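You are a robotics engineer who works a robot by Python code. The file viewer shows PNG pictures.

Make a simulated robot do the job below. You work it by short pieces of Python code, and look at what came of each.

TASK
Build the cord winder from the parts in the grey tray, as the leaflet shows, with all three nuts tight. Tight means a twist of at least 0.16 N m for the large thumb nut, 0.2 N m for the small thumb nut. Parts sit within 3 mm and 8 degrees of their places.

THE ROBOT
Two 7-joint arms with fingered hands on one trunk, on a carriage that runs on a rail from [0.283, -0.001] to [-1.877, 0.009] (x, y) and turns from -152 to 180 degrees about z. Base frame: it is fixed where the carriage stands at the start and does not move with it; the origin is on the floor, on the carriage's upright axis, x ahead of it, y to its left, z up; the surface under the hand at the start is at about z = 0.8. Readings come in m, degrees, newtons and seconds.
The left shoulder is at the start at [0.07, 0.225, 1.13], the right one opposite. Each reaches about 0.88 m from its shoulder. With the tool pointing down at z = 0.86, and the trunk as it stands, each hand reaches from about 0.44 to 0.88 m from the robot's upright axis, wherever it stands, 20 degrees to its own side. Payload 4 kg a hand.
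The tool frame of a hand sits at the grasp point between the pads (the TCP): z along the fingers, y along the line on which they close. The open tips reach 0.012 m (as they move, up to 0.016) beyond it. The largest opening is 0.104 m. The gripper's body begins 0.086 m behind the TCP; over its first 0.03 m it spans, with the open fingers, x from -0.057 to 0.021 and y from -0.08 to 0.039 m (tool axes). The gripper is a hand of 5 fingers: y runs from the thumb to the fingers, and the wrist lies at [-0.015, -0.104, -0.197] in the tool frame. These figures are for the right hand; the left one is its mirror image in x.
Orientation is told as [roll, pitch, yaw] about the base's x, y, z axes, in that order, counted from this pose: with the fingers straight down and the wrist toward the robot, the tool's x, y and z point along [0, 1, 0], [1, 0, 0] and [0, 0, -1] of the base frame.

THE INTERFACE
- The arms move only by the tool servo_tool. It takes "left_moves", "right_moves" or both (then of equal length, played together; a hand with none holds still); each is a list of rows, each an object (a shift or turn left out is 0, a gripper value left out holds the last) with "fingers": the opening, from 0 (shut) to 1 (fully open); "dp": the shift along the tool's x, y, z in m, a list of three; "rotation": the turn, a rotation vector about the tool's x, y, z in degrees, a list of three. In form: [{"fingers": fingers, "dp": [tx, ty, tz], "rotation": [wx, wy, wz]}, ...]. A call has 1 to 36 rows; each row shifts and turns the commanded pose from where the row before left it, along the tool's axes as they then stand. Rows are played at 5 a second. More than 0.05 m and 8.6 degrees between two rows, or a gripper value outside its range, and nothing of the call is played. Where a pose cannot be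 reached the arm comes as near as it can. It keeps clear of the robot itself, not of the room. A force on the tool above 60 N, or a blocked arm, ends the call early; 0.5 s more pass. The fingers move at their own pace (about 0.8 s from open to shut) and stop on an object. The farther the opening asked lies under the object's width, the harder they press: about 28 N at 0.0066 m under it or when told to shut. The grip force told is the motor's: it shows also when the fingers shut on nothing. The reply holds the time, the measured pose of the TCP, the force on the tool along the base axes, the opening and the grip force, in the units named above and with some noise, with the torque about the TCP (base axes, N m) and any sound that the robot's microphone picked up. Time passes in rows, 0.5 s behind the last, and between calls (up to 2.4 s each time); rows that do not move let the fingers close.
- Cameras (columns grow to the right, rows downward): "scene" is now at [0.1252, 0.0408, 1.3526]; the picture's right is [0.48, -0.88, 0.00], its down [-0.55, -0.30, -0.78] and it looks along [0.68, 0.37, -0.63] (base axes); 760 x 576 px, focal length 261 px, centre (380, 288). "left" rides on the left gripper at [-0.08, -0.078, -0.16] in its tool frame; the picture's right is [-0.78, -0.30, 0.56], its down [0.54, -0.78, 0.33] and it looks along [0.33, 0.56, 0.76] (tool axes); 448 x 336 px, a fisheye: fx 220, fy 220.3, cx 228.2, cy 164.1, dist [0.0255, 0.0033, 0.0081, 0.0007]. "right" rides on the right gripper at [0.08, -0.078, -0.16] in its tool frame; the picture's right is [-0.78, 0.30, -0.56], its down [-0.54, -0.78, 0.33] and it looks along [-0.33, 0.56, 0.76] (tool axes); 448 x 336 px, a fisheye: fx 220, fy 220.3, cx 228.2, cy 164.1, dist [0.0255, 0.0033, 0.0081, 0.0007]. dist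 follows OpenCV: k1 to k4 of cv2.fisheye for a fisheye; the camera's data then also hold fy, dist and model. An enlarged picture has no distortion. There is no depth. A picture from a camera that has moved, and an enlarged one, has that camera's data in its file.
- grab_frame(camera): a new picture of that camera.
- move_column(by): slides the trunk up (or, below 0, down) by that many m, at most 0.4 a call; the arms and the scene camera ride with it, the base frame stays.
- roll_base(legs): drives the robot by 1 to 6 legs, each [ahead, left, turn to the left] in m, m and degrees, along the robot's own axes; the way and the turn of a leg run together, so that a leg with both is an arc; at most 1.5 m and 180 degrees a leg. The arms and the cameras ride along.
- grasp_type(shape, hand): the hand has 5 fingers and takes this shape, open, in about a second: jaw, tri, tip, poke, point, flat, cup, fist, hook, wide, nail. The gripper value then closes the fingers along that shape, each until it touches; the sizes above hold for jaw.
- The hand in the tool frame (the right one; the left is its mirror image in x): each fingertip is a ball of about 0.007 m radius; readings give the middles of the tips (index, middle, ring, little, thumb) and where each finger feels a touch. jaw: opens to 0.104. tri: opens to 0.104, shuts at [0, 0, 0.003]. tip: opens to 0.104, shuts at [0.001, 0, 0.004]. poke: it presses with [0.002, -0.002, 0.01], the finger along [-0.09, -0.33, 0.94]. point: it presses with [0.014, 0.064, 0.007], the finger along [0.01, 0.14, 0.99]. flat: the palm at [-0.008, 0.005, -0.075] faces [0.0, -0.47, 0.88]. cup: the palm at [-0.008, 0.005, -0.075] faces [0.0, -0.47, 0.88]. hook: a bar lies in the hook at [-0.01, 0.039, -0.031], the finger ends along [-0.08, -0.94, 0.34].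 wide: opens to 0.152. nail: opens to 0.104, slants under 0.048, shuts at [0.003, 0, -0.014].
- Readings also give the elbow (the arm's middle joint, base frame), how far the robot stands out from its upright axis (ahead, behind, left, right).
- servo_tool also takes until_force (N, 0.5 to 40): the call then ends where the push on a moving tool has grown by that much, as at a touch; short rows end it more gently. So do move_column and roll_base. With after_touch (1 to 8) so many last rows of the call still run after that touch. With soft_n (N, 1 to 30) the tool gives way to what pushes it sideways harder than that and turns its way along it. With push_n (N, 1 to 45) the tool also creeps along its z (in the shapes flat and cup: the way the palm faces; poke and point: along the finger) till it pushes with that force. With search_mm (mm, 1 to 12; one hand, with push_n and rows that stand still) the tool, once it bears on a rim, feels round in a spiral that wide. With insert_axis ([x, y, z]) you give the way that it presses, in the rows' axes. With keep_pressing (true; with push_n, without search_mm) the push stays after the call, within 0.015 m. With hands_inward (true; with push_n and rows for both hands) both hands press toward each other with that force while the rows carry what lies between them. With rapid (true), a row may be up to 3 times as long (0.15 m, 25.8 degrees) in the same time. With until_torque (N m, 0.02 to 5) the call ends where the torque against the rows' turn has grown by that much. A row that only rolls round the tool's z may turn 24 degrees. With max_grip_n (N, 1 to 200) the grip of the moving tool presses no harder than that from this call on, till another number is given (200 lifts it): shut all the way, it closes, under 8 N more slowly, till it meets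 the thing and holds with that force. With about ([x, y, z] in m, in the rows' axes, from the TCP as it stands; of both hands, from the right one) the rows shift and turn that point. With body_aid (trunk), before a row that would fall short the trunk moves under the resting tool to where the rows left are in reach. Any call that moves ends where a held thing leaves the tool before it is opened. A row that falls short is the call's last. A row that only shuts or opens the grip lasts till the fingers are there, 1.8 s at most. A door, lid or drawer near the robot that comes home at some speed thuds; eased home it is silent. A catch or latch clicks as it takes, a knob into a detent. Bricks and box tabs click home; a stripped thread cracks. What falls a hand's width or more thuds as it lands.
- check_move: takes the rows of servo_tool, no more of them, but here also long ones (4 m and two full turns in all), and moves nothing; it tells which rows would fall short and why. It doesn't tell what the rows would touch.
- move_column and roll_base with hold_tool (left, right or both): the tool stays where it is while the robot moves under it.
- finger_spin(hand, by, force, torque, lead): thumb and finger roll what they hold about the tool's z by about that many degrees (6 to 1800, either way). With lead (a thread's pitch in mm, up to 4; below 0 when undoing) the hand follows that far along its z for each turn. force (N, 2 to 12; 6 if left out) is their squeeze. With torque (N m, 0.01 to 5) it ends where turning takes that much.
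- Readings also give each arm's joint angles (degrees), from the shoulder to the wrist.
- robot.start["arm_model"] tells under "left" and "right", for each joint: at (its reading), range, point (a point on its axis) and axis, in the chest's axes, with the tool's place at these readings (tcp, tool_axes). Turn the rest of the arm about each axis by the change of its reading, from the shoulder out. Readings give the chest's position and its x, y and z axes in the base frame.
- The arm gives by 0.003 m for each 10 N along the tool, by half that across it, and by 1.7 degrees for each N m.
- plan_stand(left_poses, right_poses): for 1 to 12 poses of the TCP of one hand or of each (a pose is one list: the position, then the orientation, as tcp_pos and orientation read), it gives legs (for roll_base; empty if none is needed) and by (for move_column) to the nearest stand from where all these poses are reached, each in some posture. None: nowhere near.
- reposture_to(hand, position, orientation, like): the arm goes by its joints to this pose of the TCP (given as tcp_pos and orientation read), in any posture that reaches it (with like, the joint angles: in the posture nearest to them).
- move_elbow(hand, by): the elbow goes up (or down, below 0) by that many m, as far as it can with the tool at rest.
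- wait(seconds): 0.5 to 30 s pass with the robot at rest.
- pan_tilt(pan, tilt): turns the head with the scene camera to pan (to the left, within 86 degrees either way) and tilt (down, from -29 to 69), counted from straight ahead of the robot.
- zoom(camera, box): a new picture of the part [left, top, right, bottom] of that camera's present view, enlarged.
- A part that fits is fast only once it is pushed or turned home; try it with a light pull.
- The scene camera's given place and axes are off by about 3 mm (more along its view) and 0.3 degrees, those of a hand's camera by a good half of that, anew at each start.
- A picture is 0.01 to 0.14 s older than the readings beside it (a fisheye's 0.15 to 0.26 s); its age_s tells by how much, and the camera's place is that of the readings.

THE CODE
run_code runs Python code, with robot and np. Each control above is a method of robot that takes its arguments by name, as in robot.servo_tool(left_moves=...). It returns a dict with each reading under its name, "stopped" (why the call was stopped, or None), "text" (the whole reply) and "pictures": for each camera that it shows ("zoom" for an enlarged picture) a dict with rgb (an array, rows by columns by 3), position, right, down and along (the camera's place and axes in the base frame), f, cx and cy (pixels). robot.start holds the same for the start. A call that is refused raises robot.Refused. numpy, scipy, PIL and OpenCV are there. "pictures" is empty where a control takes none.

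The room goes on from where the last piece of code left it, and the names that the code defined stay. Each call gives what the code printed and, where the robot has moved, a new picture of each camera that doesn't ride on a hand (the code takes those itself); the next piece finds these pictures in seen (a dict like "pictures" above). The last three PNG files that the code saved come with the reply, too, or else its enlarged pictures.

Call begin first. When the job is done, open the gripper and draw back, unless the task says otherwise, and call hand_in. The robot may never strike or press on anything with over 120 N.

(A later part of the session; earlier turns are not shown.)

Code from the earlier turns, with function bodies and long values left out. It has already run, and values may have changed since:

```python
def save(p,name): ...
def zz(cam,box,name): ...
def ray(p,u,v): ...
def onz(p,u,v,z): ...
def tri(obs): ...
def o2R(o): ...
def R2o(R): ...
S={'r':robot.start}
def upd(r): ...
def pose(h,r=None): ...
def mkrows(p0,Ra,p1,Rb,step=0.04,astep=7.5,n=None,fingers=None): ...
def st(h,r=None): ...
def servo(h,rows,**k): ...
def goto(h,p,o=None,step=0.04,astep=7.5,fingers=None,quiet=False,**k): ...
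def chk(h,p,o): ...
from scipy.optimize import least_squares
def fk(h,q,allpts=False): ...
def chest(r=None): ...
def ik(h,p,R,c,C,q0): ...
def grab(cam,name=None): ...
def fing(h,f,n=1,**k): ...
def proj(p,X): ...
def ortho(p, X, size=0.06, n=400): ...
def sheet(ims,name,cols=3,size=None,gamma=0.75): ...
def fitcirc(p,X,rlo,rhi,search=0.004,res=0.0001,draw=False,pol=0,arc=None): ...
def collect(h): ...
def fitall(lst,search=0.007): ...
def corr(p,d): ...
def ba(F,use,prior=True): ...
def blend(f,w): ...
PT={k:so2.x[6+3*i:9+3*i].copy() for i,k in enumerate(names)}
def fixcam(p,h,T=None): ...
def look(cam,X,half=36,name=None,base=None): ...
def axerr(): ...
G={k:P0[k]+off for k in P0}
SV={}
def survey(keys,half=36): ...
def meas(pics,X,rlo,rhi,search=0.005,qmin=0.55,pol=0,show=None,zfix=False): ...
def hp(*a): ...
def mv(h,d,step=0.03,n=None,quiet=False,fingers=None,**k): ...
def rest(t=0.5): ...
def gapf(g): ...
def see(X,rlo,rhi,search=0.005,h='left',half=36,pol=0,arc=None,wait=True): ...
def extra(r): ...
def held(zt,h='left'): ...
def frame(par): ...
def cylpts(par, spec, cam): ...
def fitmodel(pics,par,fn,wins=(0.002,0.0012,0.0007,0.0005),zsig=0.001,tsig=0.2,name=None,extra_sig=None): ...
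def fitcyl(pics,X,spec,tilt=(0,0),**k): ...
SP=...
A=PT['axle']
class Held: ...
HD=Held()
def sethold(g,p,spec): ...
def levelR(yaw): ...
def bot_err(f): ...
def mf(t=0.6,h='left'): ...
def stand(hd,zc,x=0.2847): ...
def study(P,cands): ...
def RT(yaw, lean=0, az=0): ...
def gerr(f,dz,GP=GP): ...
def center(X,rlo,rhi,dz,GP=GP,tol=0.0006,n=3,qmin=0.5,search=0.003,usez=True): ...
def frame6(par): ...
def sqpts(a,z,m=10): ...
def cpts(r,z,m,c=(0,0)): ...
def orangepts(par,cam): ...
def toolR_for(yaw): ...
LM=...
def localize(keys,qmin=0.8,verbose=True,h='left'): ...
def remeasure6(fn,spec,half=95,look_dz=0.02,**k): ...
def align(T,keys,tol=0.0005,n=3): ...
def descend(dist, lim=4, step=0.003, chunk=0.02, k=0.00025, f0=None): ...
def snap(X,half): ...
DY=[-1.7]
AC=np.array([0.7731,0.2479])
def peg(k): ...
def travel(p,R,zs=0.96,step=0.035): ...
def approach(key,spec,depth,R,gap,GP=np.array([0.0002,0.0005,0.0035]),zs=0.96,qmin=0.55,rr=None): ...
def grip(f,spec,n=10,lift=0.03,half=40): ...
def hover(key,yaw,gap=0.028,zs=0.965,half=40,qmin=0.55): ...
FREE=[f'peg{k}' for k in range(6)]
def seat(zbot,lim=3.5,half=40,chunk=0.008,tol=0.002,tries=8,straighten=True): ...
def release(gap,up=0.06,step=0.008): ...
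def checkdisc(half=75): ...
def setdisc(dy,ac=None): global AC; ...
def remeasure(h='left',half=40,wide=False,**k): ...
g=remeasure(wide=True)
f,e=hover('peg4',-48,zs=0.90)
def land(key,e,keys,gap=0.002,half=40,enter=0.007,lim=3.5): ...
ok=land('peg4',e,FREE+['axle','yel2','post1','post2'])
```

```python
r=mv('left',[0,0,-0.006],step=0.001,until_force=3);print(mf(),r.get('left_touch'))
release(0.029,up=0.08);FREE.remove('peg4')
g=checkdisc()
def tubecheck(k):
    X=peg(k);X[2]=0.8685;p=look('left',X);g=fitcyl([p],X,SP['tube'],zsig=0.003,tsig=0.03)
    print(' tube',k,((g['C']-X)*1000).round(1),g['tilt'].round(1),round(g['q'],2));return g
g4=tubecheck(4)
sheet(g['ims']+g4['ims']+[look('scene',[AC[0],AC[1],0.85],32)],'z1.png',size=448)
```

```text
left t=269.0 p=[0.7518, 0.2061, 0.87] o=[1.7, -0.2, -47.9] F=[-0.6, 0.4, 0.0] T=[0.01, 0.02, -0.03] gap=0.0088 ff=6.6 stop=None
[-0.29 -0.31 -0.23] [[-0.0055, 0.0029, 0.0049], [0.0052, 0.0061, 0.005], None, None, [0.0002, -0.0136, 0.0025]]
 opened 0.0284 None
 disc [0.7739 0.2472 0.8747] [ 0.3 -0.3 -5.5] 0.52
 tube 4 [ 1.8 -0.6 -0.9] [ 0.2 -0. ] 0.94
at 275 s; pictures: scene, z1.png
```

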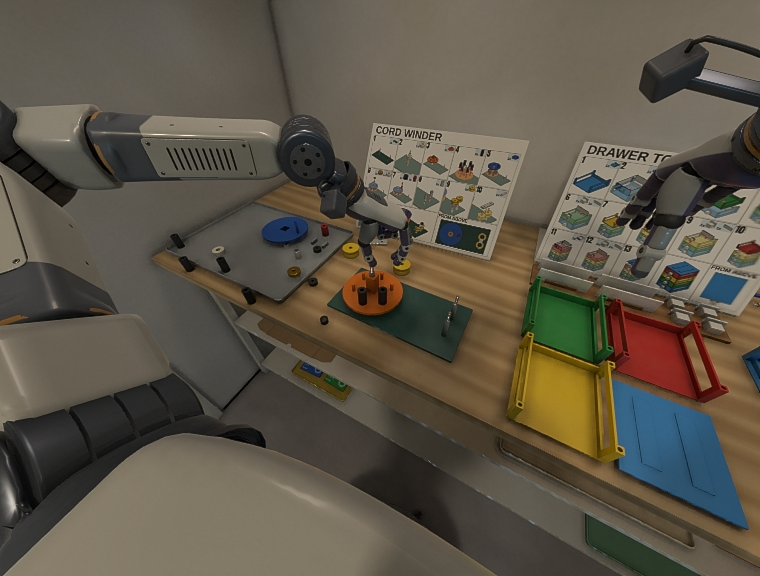

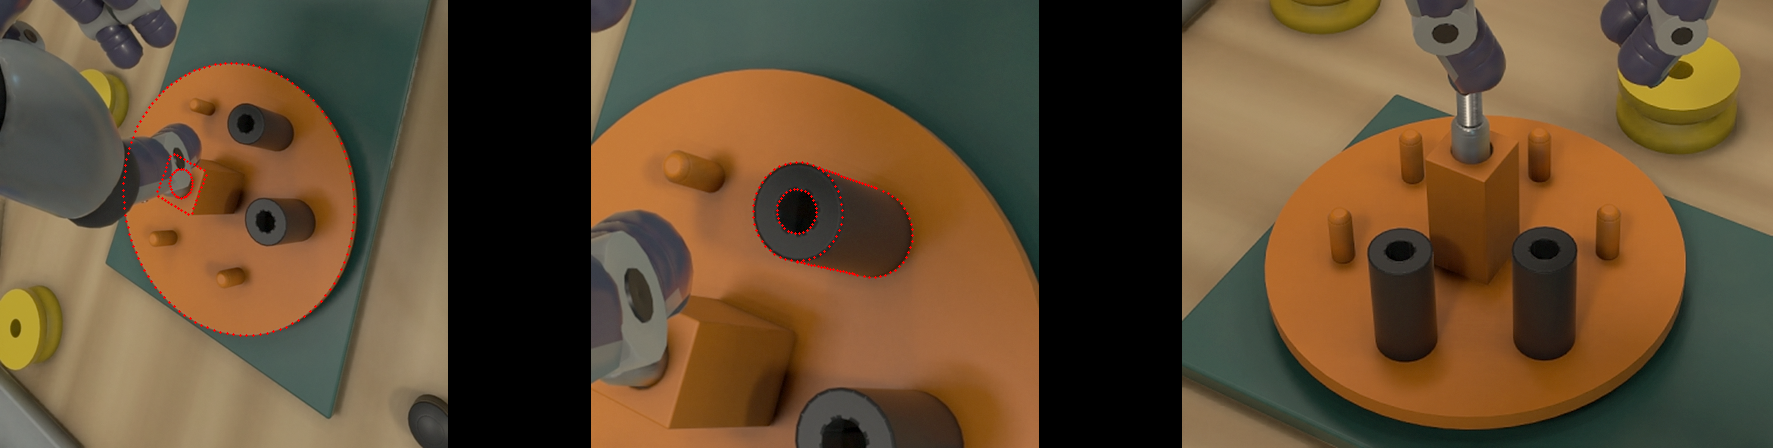

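```python
def grip(f,spec,n=10,lift=0.03,half=40):
    r=fing('left',0,max_grip_n=n);r=rest(0.8);print(' grip',r['left_finger_gap'],r['left_finger_force'],r.get('left_touch'))
    r=mv('left',[0,0,lift],step=0.008,quiet=True);r=rest();print(' lifted',r['left_finger_gap'],r['left_finger_force'],r.get('left_touch'))
    tR=f['p']['tool'][1];HD.top=f['rel'].copy();HD.z0=f['rel'][2];HD.ax=tR.T@np.array([0,0,1.]);HD.spec=spec;HD.bot=HD.top-HD.ax*spec[2]
    g=remeasure(half=half,wide=True)
    p0,R=pose('left');sheet(g['ims']+[look('scene',p0,25)],'z0.png',size=500)
    assert g['q']>0.65,'poor fit of held part'
    return g
def updisc():
    b=grab('left');o=[]
    fa=fitcirc(look('left',A,base=b),A,*LM['axle'],search=0.003)
    for k in FREE:
        p=look('left',PT[k],base=b)
        if p is None: continue
        f=fitcirc(p,PT[k],*LM[k],search=0.0035)
        if f['q']>0.7: o.append((k,f['C'][:2]-PT[k][:2],PT[k][:2]-AC))
    d0=(fa['C']-A)[:2] if fa['q']>0.8 else np.zeros(2)
    print(' axle',(d0*1000).round(1),round(fa['q'],2),[(k,(d*1000).round(1)) for k,d,_ in o])
    if not o: return
    def res(x): return np.r_[np.concatenate([(d-x[:2]-x[2]*np.array([-r[1],r[0]]))/0.0003 for k,d,r in o]),(x[:2]-d0)/0.0005]
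    x=least_squares(res,np.zeros(3),x_scale=1e-3,loss='soft_l1').x
    setdisc(DY[0]+np.degrees(x[2]));print(' disc yaw',round(DY[0],1))
f=approach('tubeD',SP['tube'],0.008,RT(30),0.034)
g=grip(f,SP['tube'])
f,e=hover('peg5',10);updisc()
```

```text
travel [0.6292, 0.4963, 0.889] [0.3, 0.0, 29.6] [-27.8, 55.7, 58.1, 133.9, 56.1, -99.6, 35.4] elbow [0.2828, 0.5184, 0.8941]
 seen [0.6307 0.4965 0.8418] [  1.4  -0.6 -52.1] 0.67
 seen [ -0.6  -1.  -21.2] 0.78
  err [ 0.5  0.4 -0.8] q 0.79
  err [-0.7 -1.   0.3] q 0.85
  err [ 0.4  0.4 -1. ] q 0.85
 grip 0.0102 7.4 [[-0.0041, 0.0081, 0.0041], [0.0054, 0.0077, 0.0041], None, None, [-0.0001, -0.0091, 0.0032]]
 lifted 0.0106 8.9 [[-0.0047, 0.0084, 0.0041], [0.0059, 0.0075, 0.0044], None, None, [-0.0002, -0.0089, 0.0029]]
held top [ 1.89  1.34 -1.36] bot [ 1.61  0.29 38.62] tilt(world) [-0.9  1.2] q 0.82
 travel [0.793, 0.2085, 0.9147] [0.1, -1.8, 9.7] [-48.2, 129.0, 52.9, 126.6, 68.5, -67.9, 88.6] elbow [0.535, 0.475, 1.1903]
held top [ 0.88  0.11 -3.54] bot [ 0.06  0.1  36.45] tilt(world) [-0.8 -1.9] q 0.84
held top [ 0.8   0.04 -3.69] bot [-2.00e-02  2.00e-02  3.63e+01] tilt(world) [-0.   0.1] q 0.85
 target [ 0.9 -0.2  0. ] err [  1.3   0.2 -29.3] q 0.53
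 axle [0. 0.] 0.5 [('peg2', array([ 0.6, -0.8]))]
 disc yaw -2.2
at 297 s; pictures: scene, z0.png, z1.png
```

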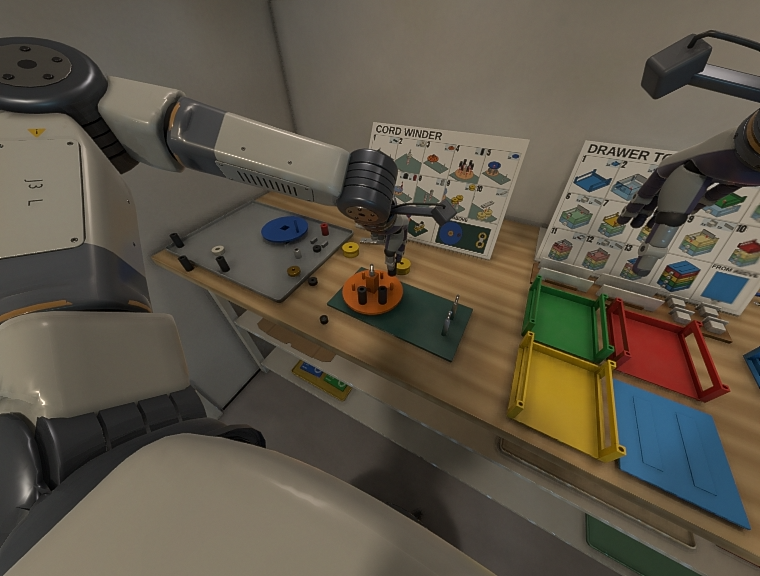

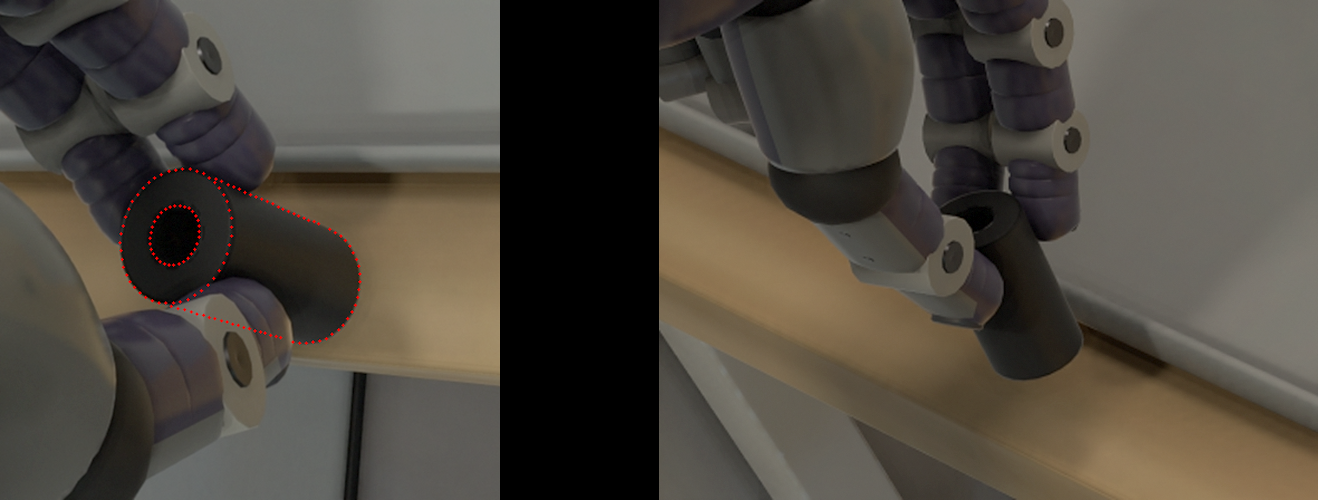

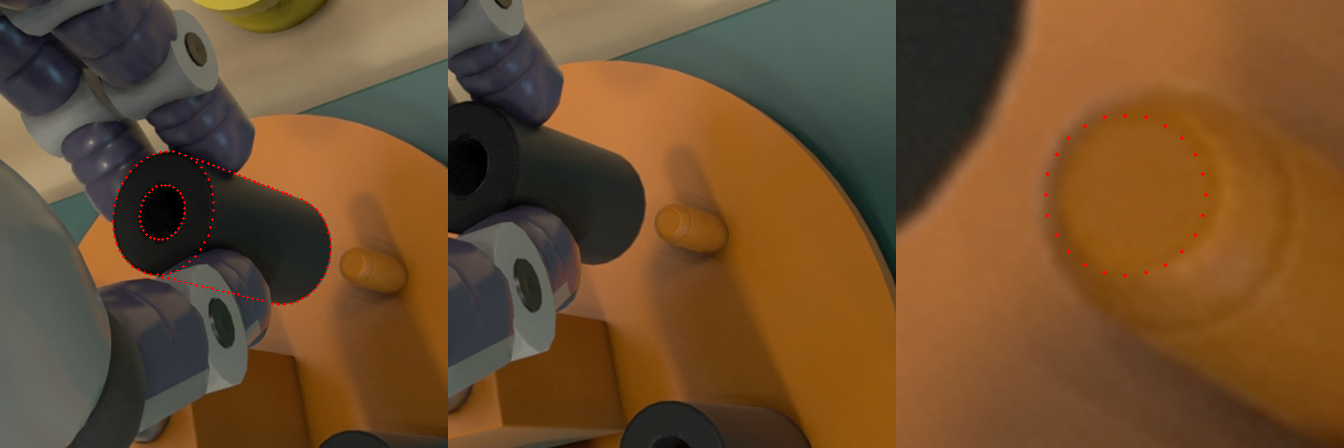

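```python
def mkrefs(key,f,keys,qmin=0.75):
    # store landmarks as seen in the same camera pose as the target
    b=grab('left');out=[]
    for k in keys:
        if k==key: continue
        u,v=proj(b,PT[k])[0]
        if not(20<u<428 and 20<v<316): continue
        g=fitcirc(look('left',PT[k],base=b),PT[k],*LM[k],search=0.003)
        if g['q']>=qmin: PT['L'+k]=g['C'];LM['L'+k]=LM[k];out.append('L'+k)
    PT['Ltarget']=f['C'].copy();print(' refs',[(k,((PT[k]-PT[k[1:]])[:2]*1000).round(1)) for k in out]);return out
def disckeys():
    ks=list(FREE)
    for k in range(6):
        if f'peg{k}' not in FREE:
            X=peg(k);X[2]=0.8683;PT[f'on{k}']=X;LM[f'on{k}']=(.0097,.0101);ks.append(f'on{k}')
    return ks+['axle','yel1','yel2','post1','post2']
refs=mkrefs('peg5',f,disckeys())
ok=land('Ltarget',e,refs);print(ok)
```

```text
refs [('Lpeg2', array([ 0.4, -0.9])), ('Lon3', array([ 1.2, -0.7])), ('Lon4', array([ 1.6, -0.9])), ('Lyel2', array([ 0.5, -0.5])), ('Lpost1', array([ 0.3, -0.1])), ('Lpost2', array([ 0.5, -0. ]))]
held top [ 0.81  0.   -3.68] bot [ 1.000e-02 -8.000e-02  3.632e+01] tilt(world) [-0.1  0.1] q 0.85
  align err [ 0.7 -1.  -1.6] 3
  align err [ 0.3 -0.1 -1.7] 5
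  bottom 0.8402 F [-0.38  0.08 -0.04] 
held top [ 0.73  0.59 -3.62] bot [ 0.11 -0.2  36.37] tilt(world) [-0.1  1.3] q 0.79
True
at 303 s; pictures: scene, z2.png, z1.png
```

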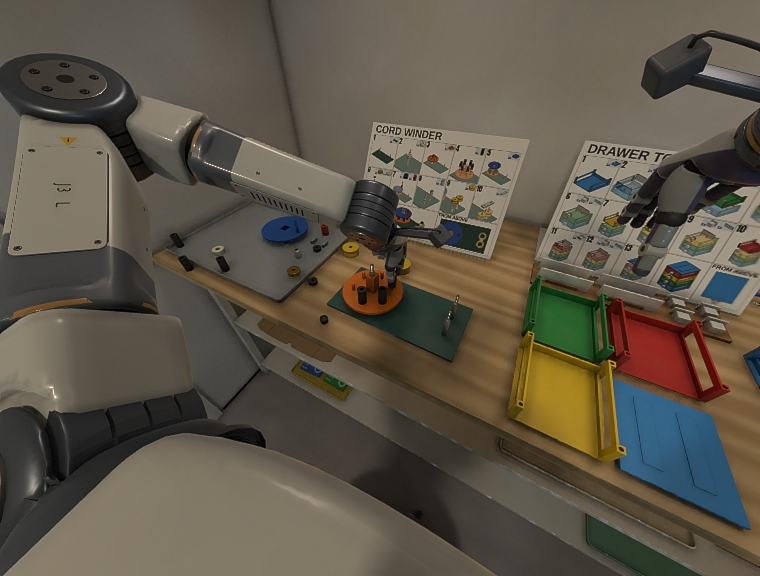

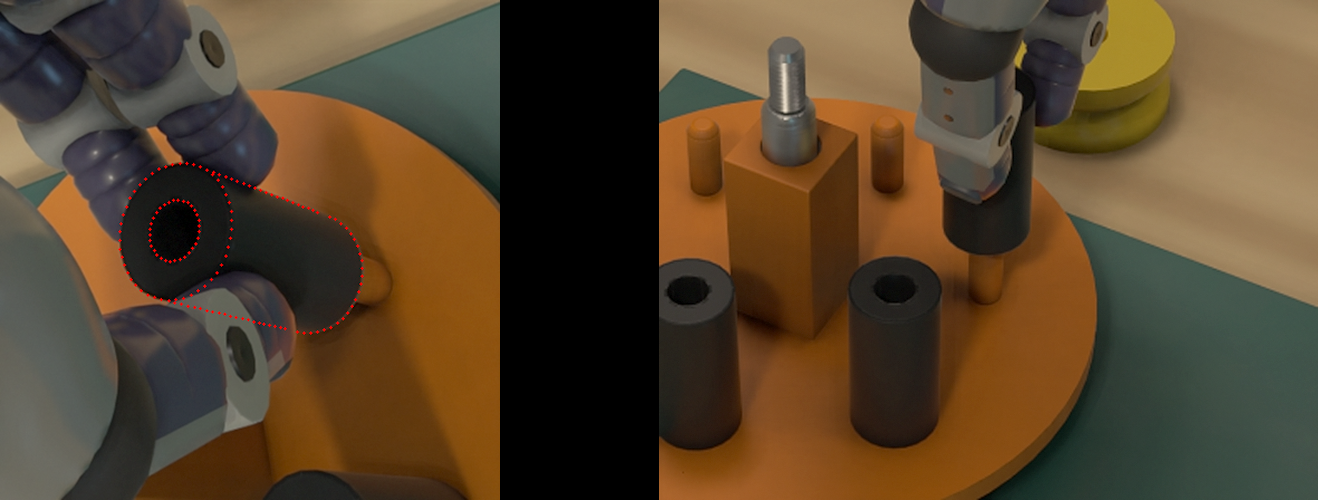

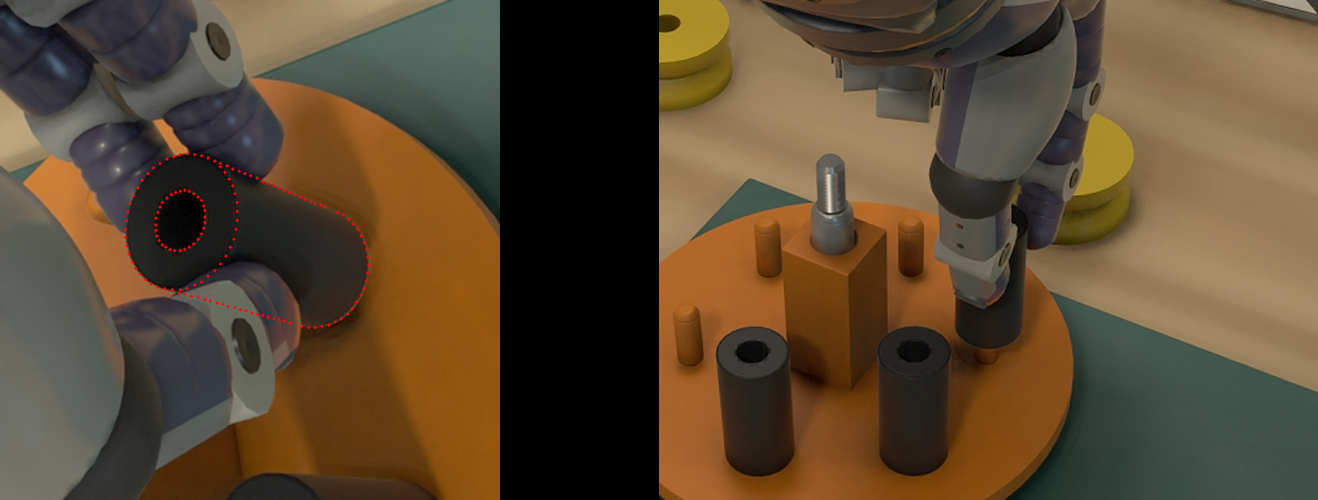

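```python
r=mv('left',[0,0,-0.008],step=0.001,until_force=3);print(mf(),r.get('left_touch'))
release(0.029,up=0.08);FREE.remove('peg5')
rest();g5=tubecheck(5);sheet(g5['ims']+[look('scene',[AC[0],AC[1],0.85],32)],'z3.png',size=448)
f=approach('tubeC',SP['tube'],0.008,RT(30),0.034)
g=grip(f,SP['tube'])
print(chk('left',PT['peg0']+[0,0,0.03],[0,0,-78])['text'])
f,e=hover('peg0',-78);updisc()
```

```text
left t=305.1 p=[0.795, 0.2083, 0.8681] o=[1.0, 0.1, 10.1] F=[-1.2, 0.4, -0.1] T=[0.0, 0.02, 0.02] gap=0.0122 ff=10.1 stop=None
[-0.41  0.14  0.25] [[-0.0052, 0.0084, 0.0041], [0.0058, 0.008, 0.0047], None, None, [0.0001, -0.0086, 0.0031]]
 opened 0.0309 None
 tube 5 [ 1.1 -1.  -0.7] [0.2 0. ] 0.96
 travel [0.6804, 0.6377, 0.8946] [0.2, -0.2, 29.8] [-28.3, 65.7, 57.5, 103.4, 59.7, -84.6, 18.9] elbow [0.3089, 0.5418, 0.94]
 seen [0.6788 0.6402 0.8447] [ -2.9   1.8 -54.5] 0.76
 seen [  1.3  -0.6 -19.9] 0.76
  err [ 1.  -0.8 -0.3] q 0.79
  err [ 0.7  0.8 -1.2] q 0.78
  err [-0.3  0.1  0.1] q 0.71
 grip 0.0111 6.8 [[-0.004, 0.007, 0.004], [0.0044, 0.0071, 0.0035], None, None, [0.0001, -0.0094, 0.0027]]
 lifted 0.0114 6.7 [[-0.0049, 0.0082, 0.0037], [0.004, 0.007, 0.0029], None, None, [-0.0001, -0.0096, 0.0028]]
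held top [-0.55  0.25 -3.95] bot [-1.64 -0.51 36.02] tilt(world) [-1.7  0. ] q 0.86
every row is in reach
left fingertips at the last pose, as now bent (base frame): [[0.813, 0.234, 0.876], [0.83, 0.24, 0.876], [0.842, 0.258, 0.945], [0.854, 0.261, 0.951], [0.815, 0.262, 0.877]]
 travel [0.817, 0.2481, 0.9122] [1.7, -1.5, -78.3] [-55.7, 121.7, 52.4, 95.9, 138.7, -56.4, -60.1] elbow [0.5196, 0.5019, 1.1507]
held top [-0.63 -0.3  -4.01] bot [-2.08 -0.   35.97] tilt(world) [-2.  0.] q 0.87
held top [-0.61 -0.24 -3.98] bot [-2.03  0.14 36.  ] tilt(world) [ 0.1 -0.2] q 0.83
 target [ 1.1 -0.5  0. ] err [  1.    0.6 -29.3] q 0.6
 axle [ 0.3 -0.6] 0.86 [('peg2', array([ 0.7, -0.7]))]
 disc yaw -2.7
at 335 s; pictures: scene, z3.png, z0.png, z1.png
```

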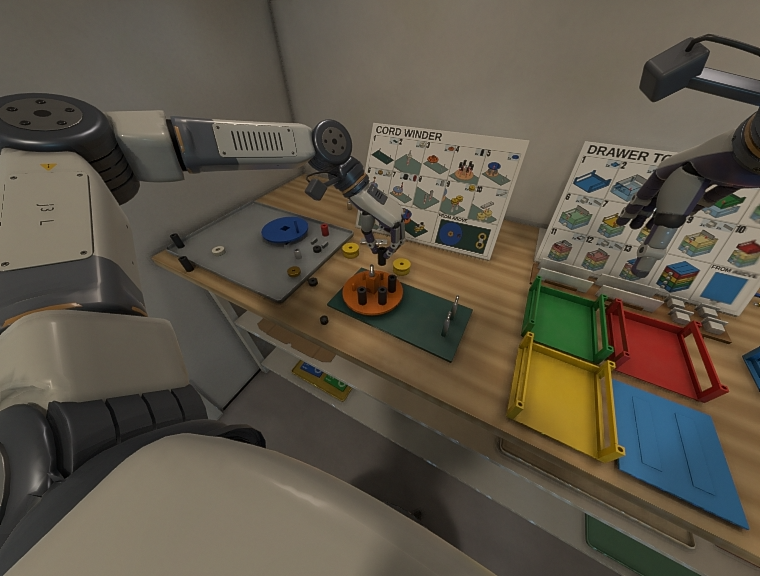

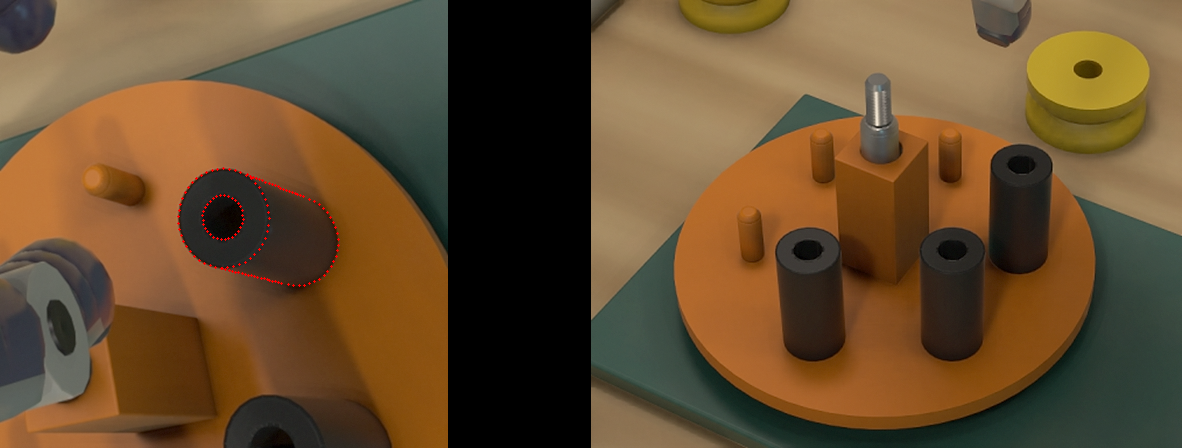

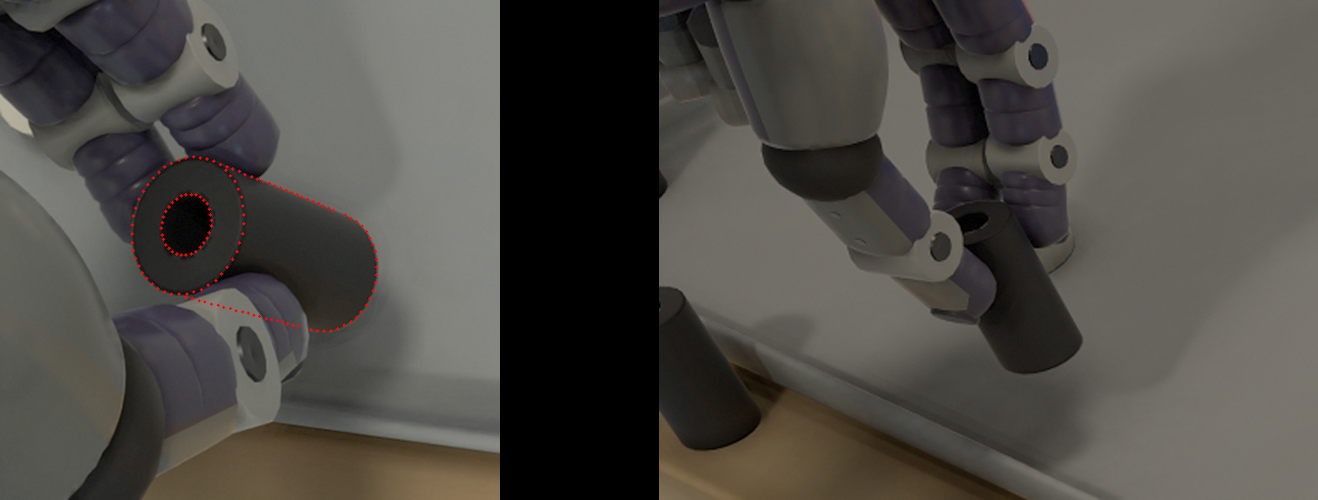

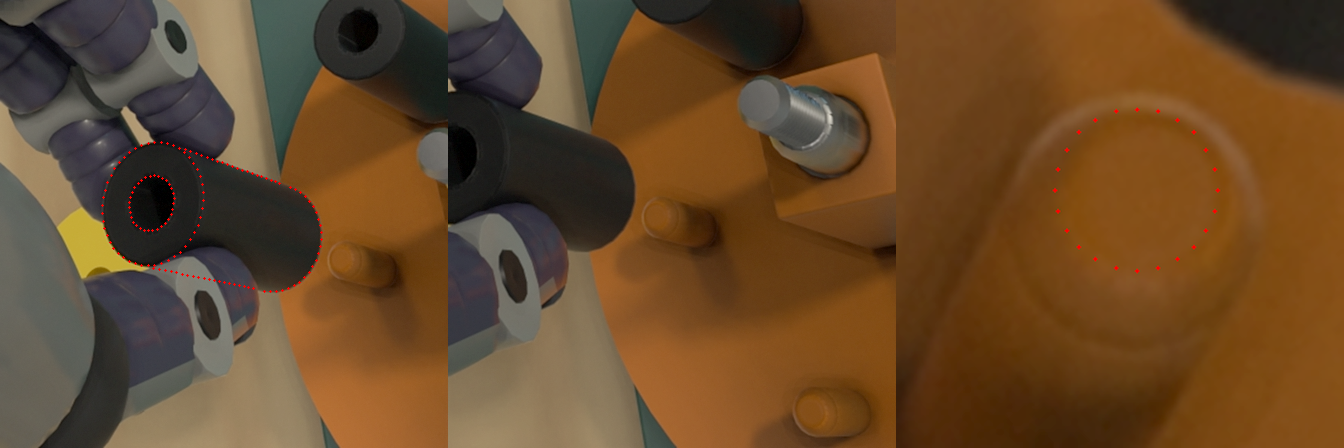

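```python
refs=mkrefs('peg0',f,disckeys())
ok=land('Ltarget',e,refs);print(ok)
assert ok
r=mv('left',[0,0,-0.008],step=0.001,until_force=3);print(mf(),r.get('left_touch'))
release(0.028,up=0.08);FREE.remove('peg0')
rest();g5=tubecheck(0);sheet(g5['ims']+[look('scene',[AC[0],AC[1],0.85],32)],'z3.png',size=448)
```

```text
refs [('Lpeg2', array([ 0.5, -0.8])), ('Lon3', array([ 0.7, -1.1])), ('Laxle', array([ 0.3, -0.6]))]
held top [-0.62 -0.2  -3.92] bot [-1.86  0.28 36.06] tilt(world) [ 0.  -0.5] q 0.84
  align err [ 0.5  1.2 -1.1] 3
  align err [ 0.1 -0.1 -0.1] 3
  bottom 0.8433 F [-0.18 -0.14 -0.06] 
  bottom 0.8411 F [0.14 0.   0.15] 
held top [-0.31  0.56 -3.69] bot [-1.33  1.08 36.29] tilt(world) [ 0.  -0.8] q 0.85
True
left t=343.8 p=[0.8198, 0.2482, 0.8689] o=[2.3, 0.6, -77.5] F=[0.5, 0.1, -0.5] T=[-0.04, -0.01, -0.02] gap=0.0118 ff=7.1 stop=None
[-0.2   0.2  -0.29] [[-0.0066, 0.0083, 0.0041], [0.0058, 0.006, 0.0076], None, None, [-0.0004, -0.0092, 0.0035]]
 opened 0.0279 None
 tube 0 [-10.7   7.3  29.7] [-1.1 -1.3] 0.62
at 350 s; pictures: scene, z2.png, z1.png, z3.png
```

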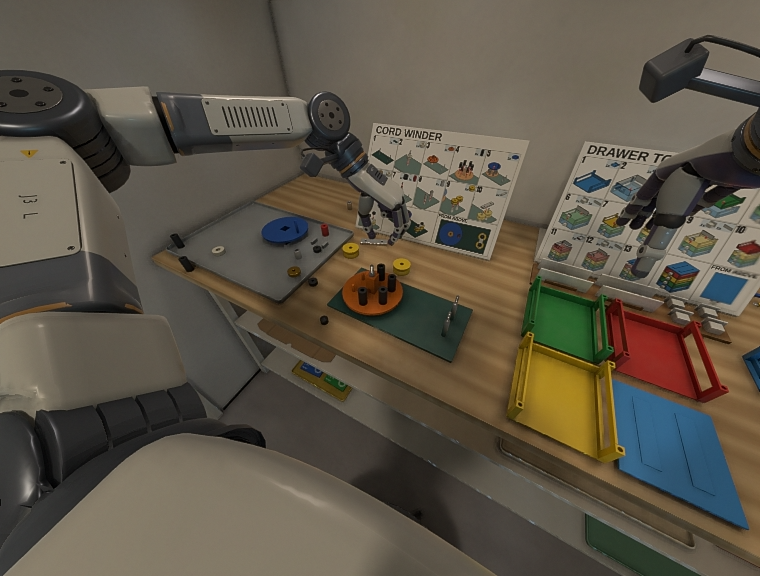

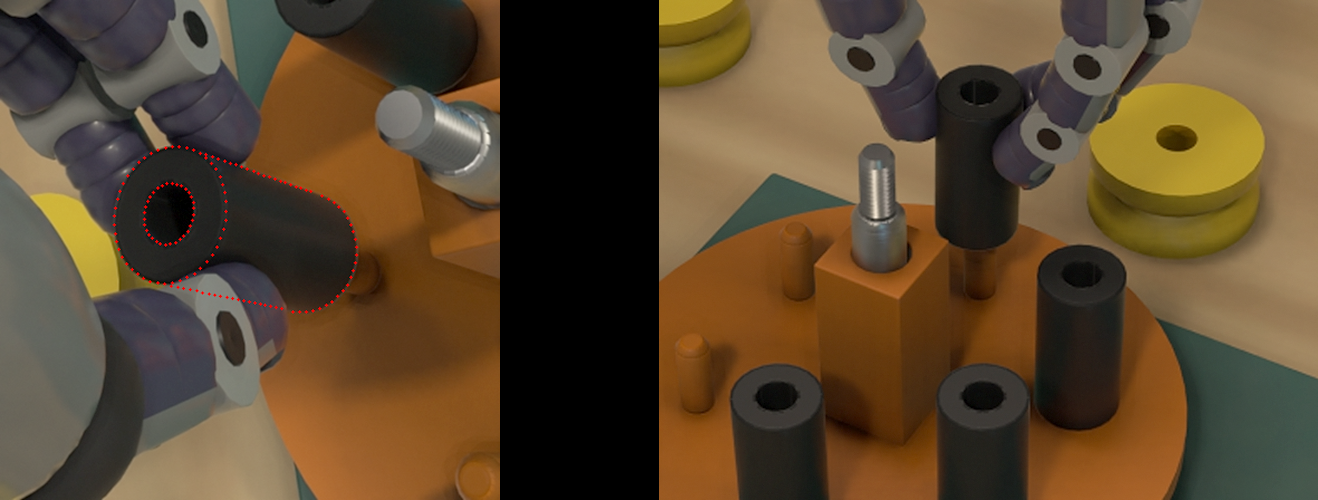

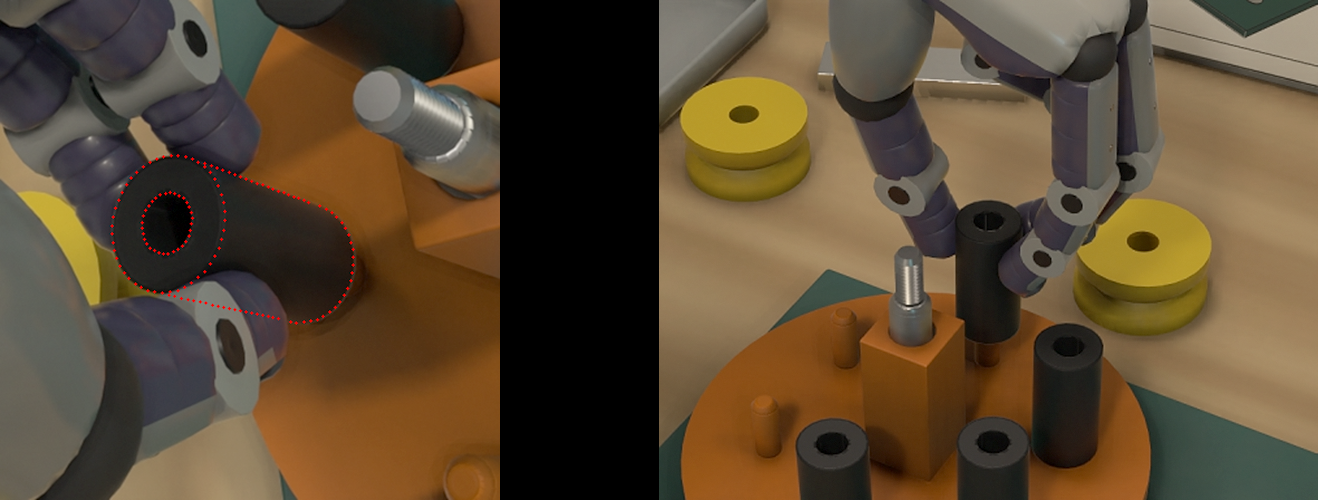

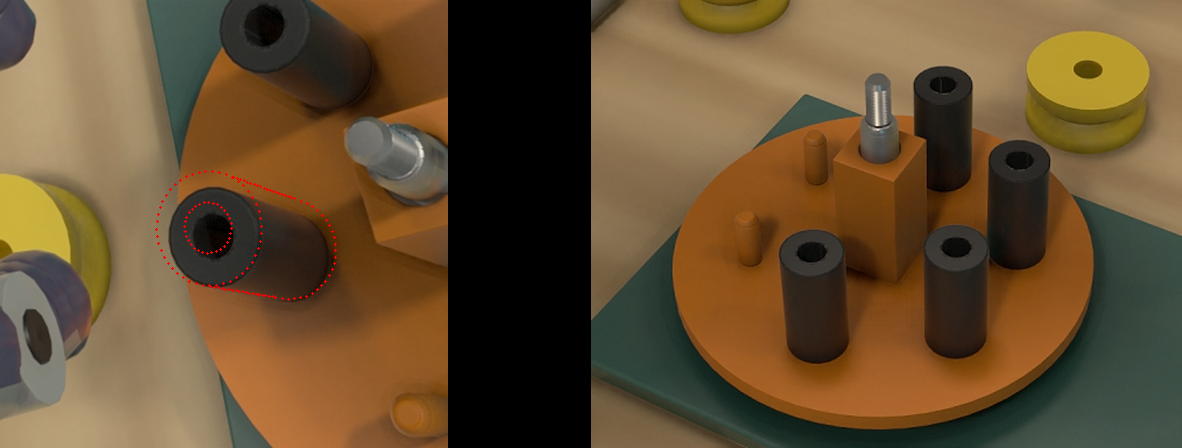

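```python
travel([0.76,0.33,0.96],RT(0));rest()
setdisc(1.0);updisc();updisc()
g=checkdisc();g0=tubecheck(0)
G['tubeA']=np.array([0.690,0.847,0.8447]);SV['tubeA']=[];SV['tubeB']=[];WL=[]
for p_,R_ in [([0.66,0.72,0.95],RT(60)),([0.66,0.77,0.93],RT(30,25,90))]:
    travel(p_,R_,zs=0.93);rest();b=grab('left')
    for k in ('tubeA','tubeB'):
        p=look('left',G[k],base=b)
        if p: SV[k].append(p)
    WL.append(look('left',[0.66,0.87,0.80],half=60,base=b))
print(S['r']['stands out'])
sheet(SV['tubeA']+WL+SV['tubeB'],'z1.png',cols=4,size=400)
```

```text
travel [0.7583, 0.3292, 0.9597] [0.1, -0.1, 0.0] [-5.3, 119.5, 10.3, 125.0, 88.5, -49.0, 49.8] elbow [0.3927, 0.5178, 1.2216]
 axle [ 0.  -0.4] 0.99 [('peg1', array([ 0.2, -0.3])), ('peg2', array([0.3, 0.3]))]
 disc yaw 0.3
 axle [ 0.  -0.4] 1.0 [('peg1', array([-0., -0.])), ('peg2', array([-0.1,  0.1]))]
 disc yaw 0.3
 disc [0.7736 0.2476 0.8748] [0.1 0.2 0.6] 0.58
 tube 0 [ 1.   0.1 -0.7] [0.2 0. ] 0.97
 travel [0.6601, 0.7203, 0.9509] [0.1, 0.5, 60.1] [26.5, 119.3, -41.0, 91.0, 86.8, -54.7, 54.3] elbow [0.2991, 0.5281, 1.1984]
 travel [0.6621, 0.7697, 0.9287] [22.1, -12.2, 27.4] [29.8, 120.2, -54.4, 94.3, 64.8, -29.4, 37.9] elbow [0.29, 0.5285, 1.1968]
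[0.594, 2.379, 0.811, 0.491]
at 360 s; pictures: scene, z1.png
```

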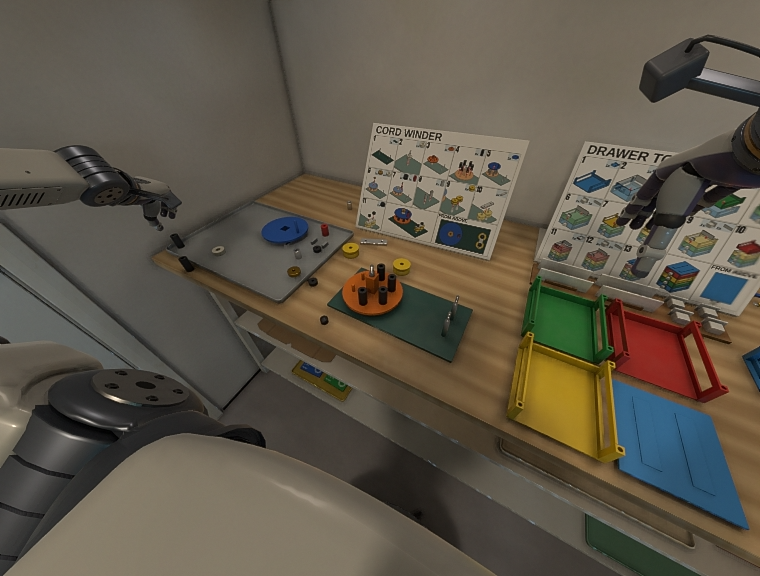

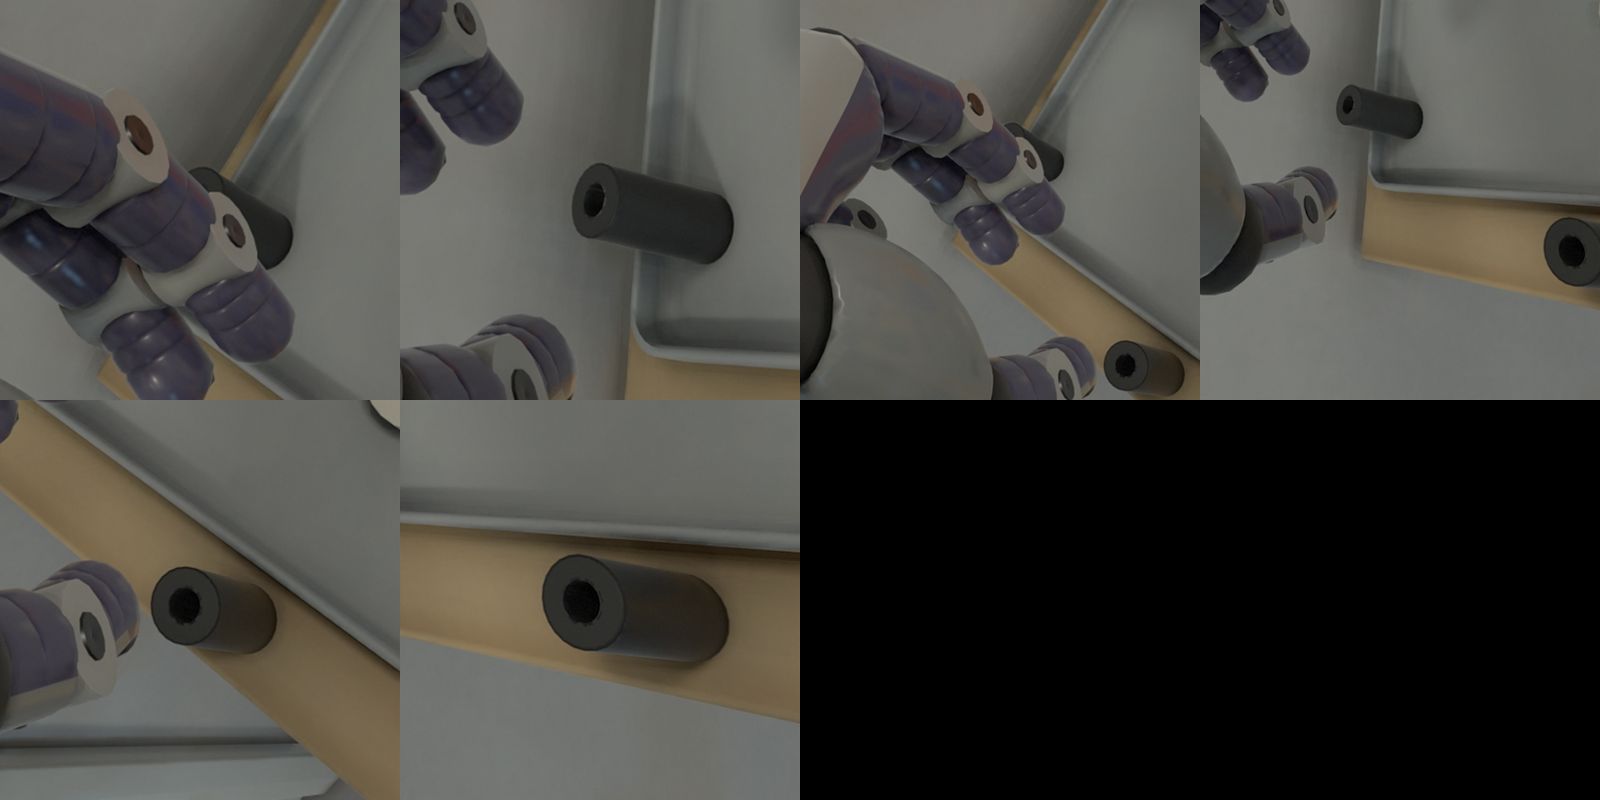

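```python
X,fs=meas(SV['tubeA'][1:],G['tubeA'],.0096,.0102,show='tubeA',zfix=True,search=0.006);PT['tubeA']=X
X,fs=meas(SV['tubeB'],PT['tubeB'],.0096,.0102,show='tubeB',zfix=True);PT['tubeB']=X
print('table corner',onz(WL[1],(1363-1200)*448/400,256*448/400,0.8015))
travel([0.64,0.73,0.93],RT(45),zs=0.925)
f=approach('tubeB',SP['tube'],0.008,RT(45),0.034,zs=0.92)
g=grip(f,SP['tube'])
f,e=hover('peg1',-20);updisc()
```

```text
tubeA [0.6903 0.8475 0.8447] r [9.9] q [0.75] err [0.]
tubeB [0.6379 0.7339 0.8418] r [9.98 9.88] q [0.85 0.79] err [0.7 0.9]
table corner [0.62119245 0.88056944 0.8015    ]
 travel [0.6391, 0.7306, 0.9314] [0.1, 0.0, 44.8] [32.5, 121.4, -52.4, 90.2, 98.9, -42.1, 29.9] elbow [0.2786, 0.5215, 1.1983]
 travel [0.6381, 0.7341, 0.8903] [-0.1, -0.4, 44.7] [32.2, 119.5, -57.3, 91.3, 95.1, -36.2, 33.3] elbow [0.2843, 0.5283, 1.1873]
 seen [0.6372 0.7345 0.8418] [ -1.5   0.  -53.3] 0.79
 seen [  0.5   0.2 -22.4] 0.86
  err [ 0.4 -1.4  1.4] q 0.74
  err [-0.2  0.4  0.4] q 0.71
 grip 0.0106 8.7 [[-0.0044, 0.0081, 0.0036], [0.0053, 0.0082, 0.004], None, None, [-0.0009, -0.0093, 0.0033]]
 lifted 0.0099 9.8 [[-0.0059, 0.0068, 0.0046], [0.0068, 0.0083, 0.0038], None, None, [-0.0004, -0.0082, 0.0038]]
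held top [ 0.93  1.14 -2.11] bot [ 1.79  0.12 37.87] tilt(world) [0.1 1.5] q 0.82
 travel [0.7949, 0.2845, 0.9153] [-1.1, -1.5, -20.1] [-22.6, 123.2, 16.8, 119.3, 95.6, -31.8, 29.0] elbow [0.4454, 0.5029, 1.2183]
held top [ 1.56  0.77 -2.82] bot [ 1.14  0.16 37.17] tilt(world) [-1.8 -0. ] q 0.81
held top [ 1.1   0.37 -2.64] bot [-0.54 -0.55 37.32] tilt(world) [-1.5  0.8] q 0.81
 target [-0.5  1.2  0. ] err [  0.7   1.4 -27.3] q 0.74
 axle [-0.6  0.8] 0.82 [('peg1', array([-0.5,  1.2]))]
 disc yaw 0.4
at 381 s; pictures: scene, z0.png, z1.png
```

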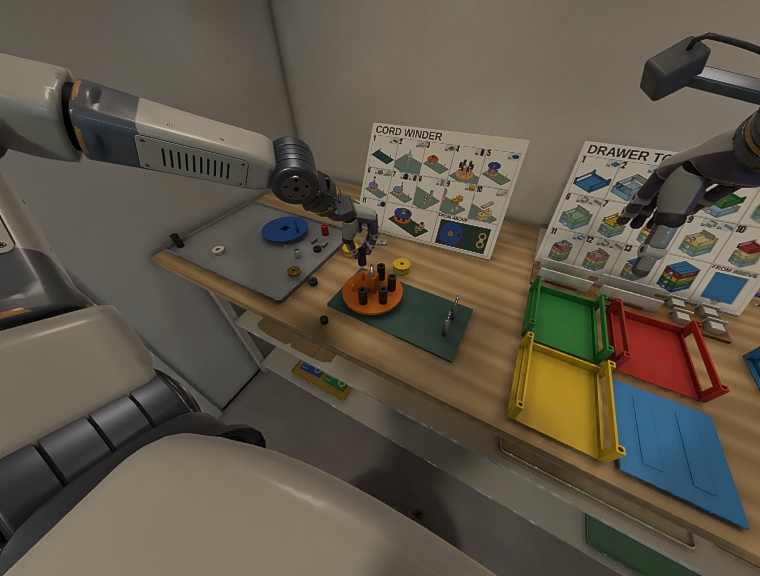

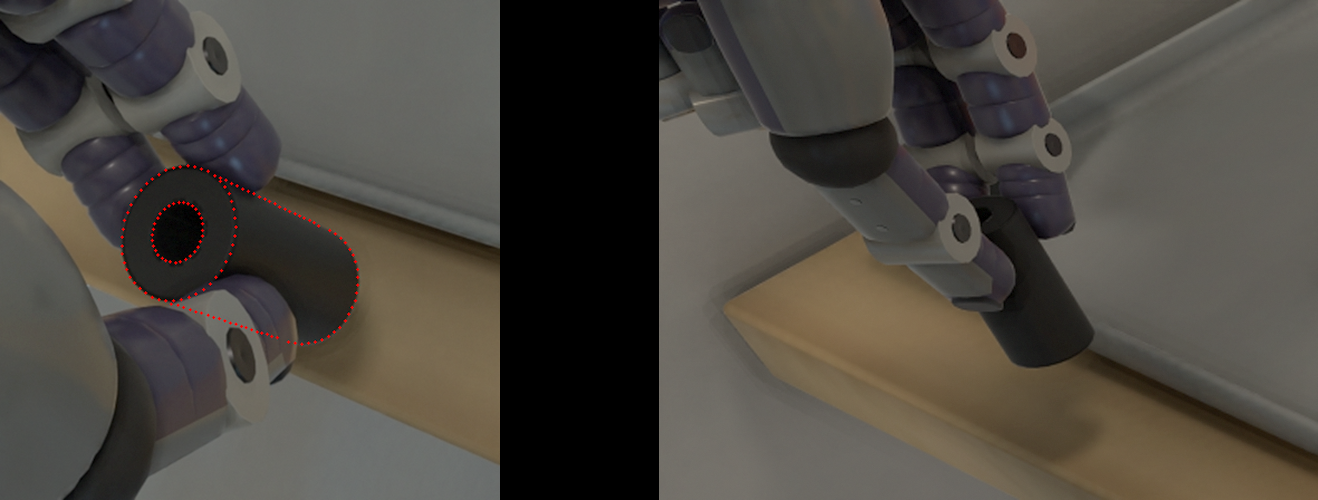

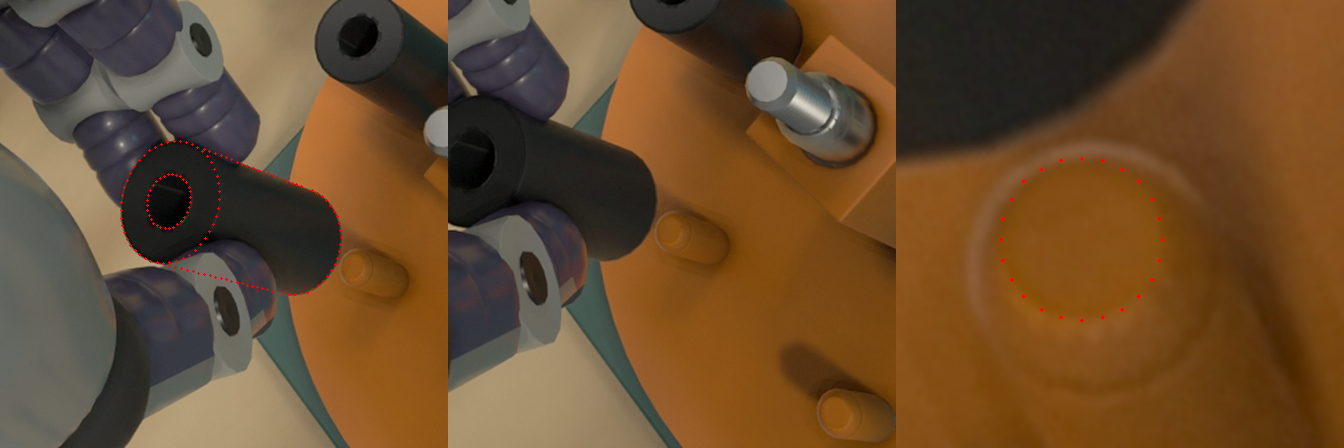

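```python
refs=mkrefs('peg1',f,disckeys())
ok=land('Ltarget',e,refs);print(ok)
assert ok
r=mv('left',[0,0,-0.007],step=0.001,until_force=3);print(mf(),r.get('left_touch'))
release(0.028,up=0.08);FREE.remove('peg1')
rest();updisc();g5=tubecheck(1);sheet(g5['ims']+[look('scene',[AC[0],AC[1],0.85],32)],'z3.png',size=448)
```

```text
refs [('Lon3', array([-0.2,  1.2])), ('Lon4', array([-0.3,  1.1])), ('Laxle', array([-0.6,  0.8])), ('Lyel2', array([-0.7,  0.8])), ('Lpost1', array([-0.8,  1.6])), ('Lpost2', array([-0.5,  1.6]))]
held top [ 1.31  0.47 -2.5 ] bot [ 0.26 -0.33 37.48] tilt(world) [-0.7  0.4] q 0.82
  align err [ 0.3 -0.4 -1.3] 4
  bottom 0.8423 F [ 0.06  0.25 -0.14] 
held top [ 1.09  0.35 -2.71] bot [ 0.5  -0.16 37.28] tilt(world) [-0.2 -0.2] q 0.82
True
left t=387.4 p=[0.7948, 0.2855, 0.8727] o=[0.7, -1.0, -19.7] F=[0.2, 1.1, 0.4] T=[-0.03, -0.01, -0.01] gap=0.0107 ff=9.9 stop=None
[0.39 0.41 0.03] [[-0.0051, 0.0066, 0.0035], [0.0047, 0.0075, 0.0057], None, None, [-0.0001, -0.0097, 0.0034]]
 opened 0.0283 None
 axle [0. 0.] 0.61 []
 tube 1 [ 0.4 -0.3 -0.7] [ 0.2 -0.1] 0.95
at 393 s; pictures: scene, z2.png, z1.png, z3.png
```

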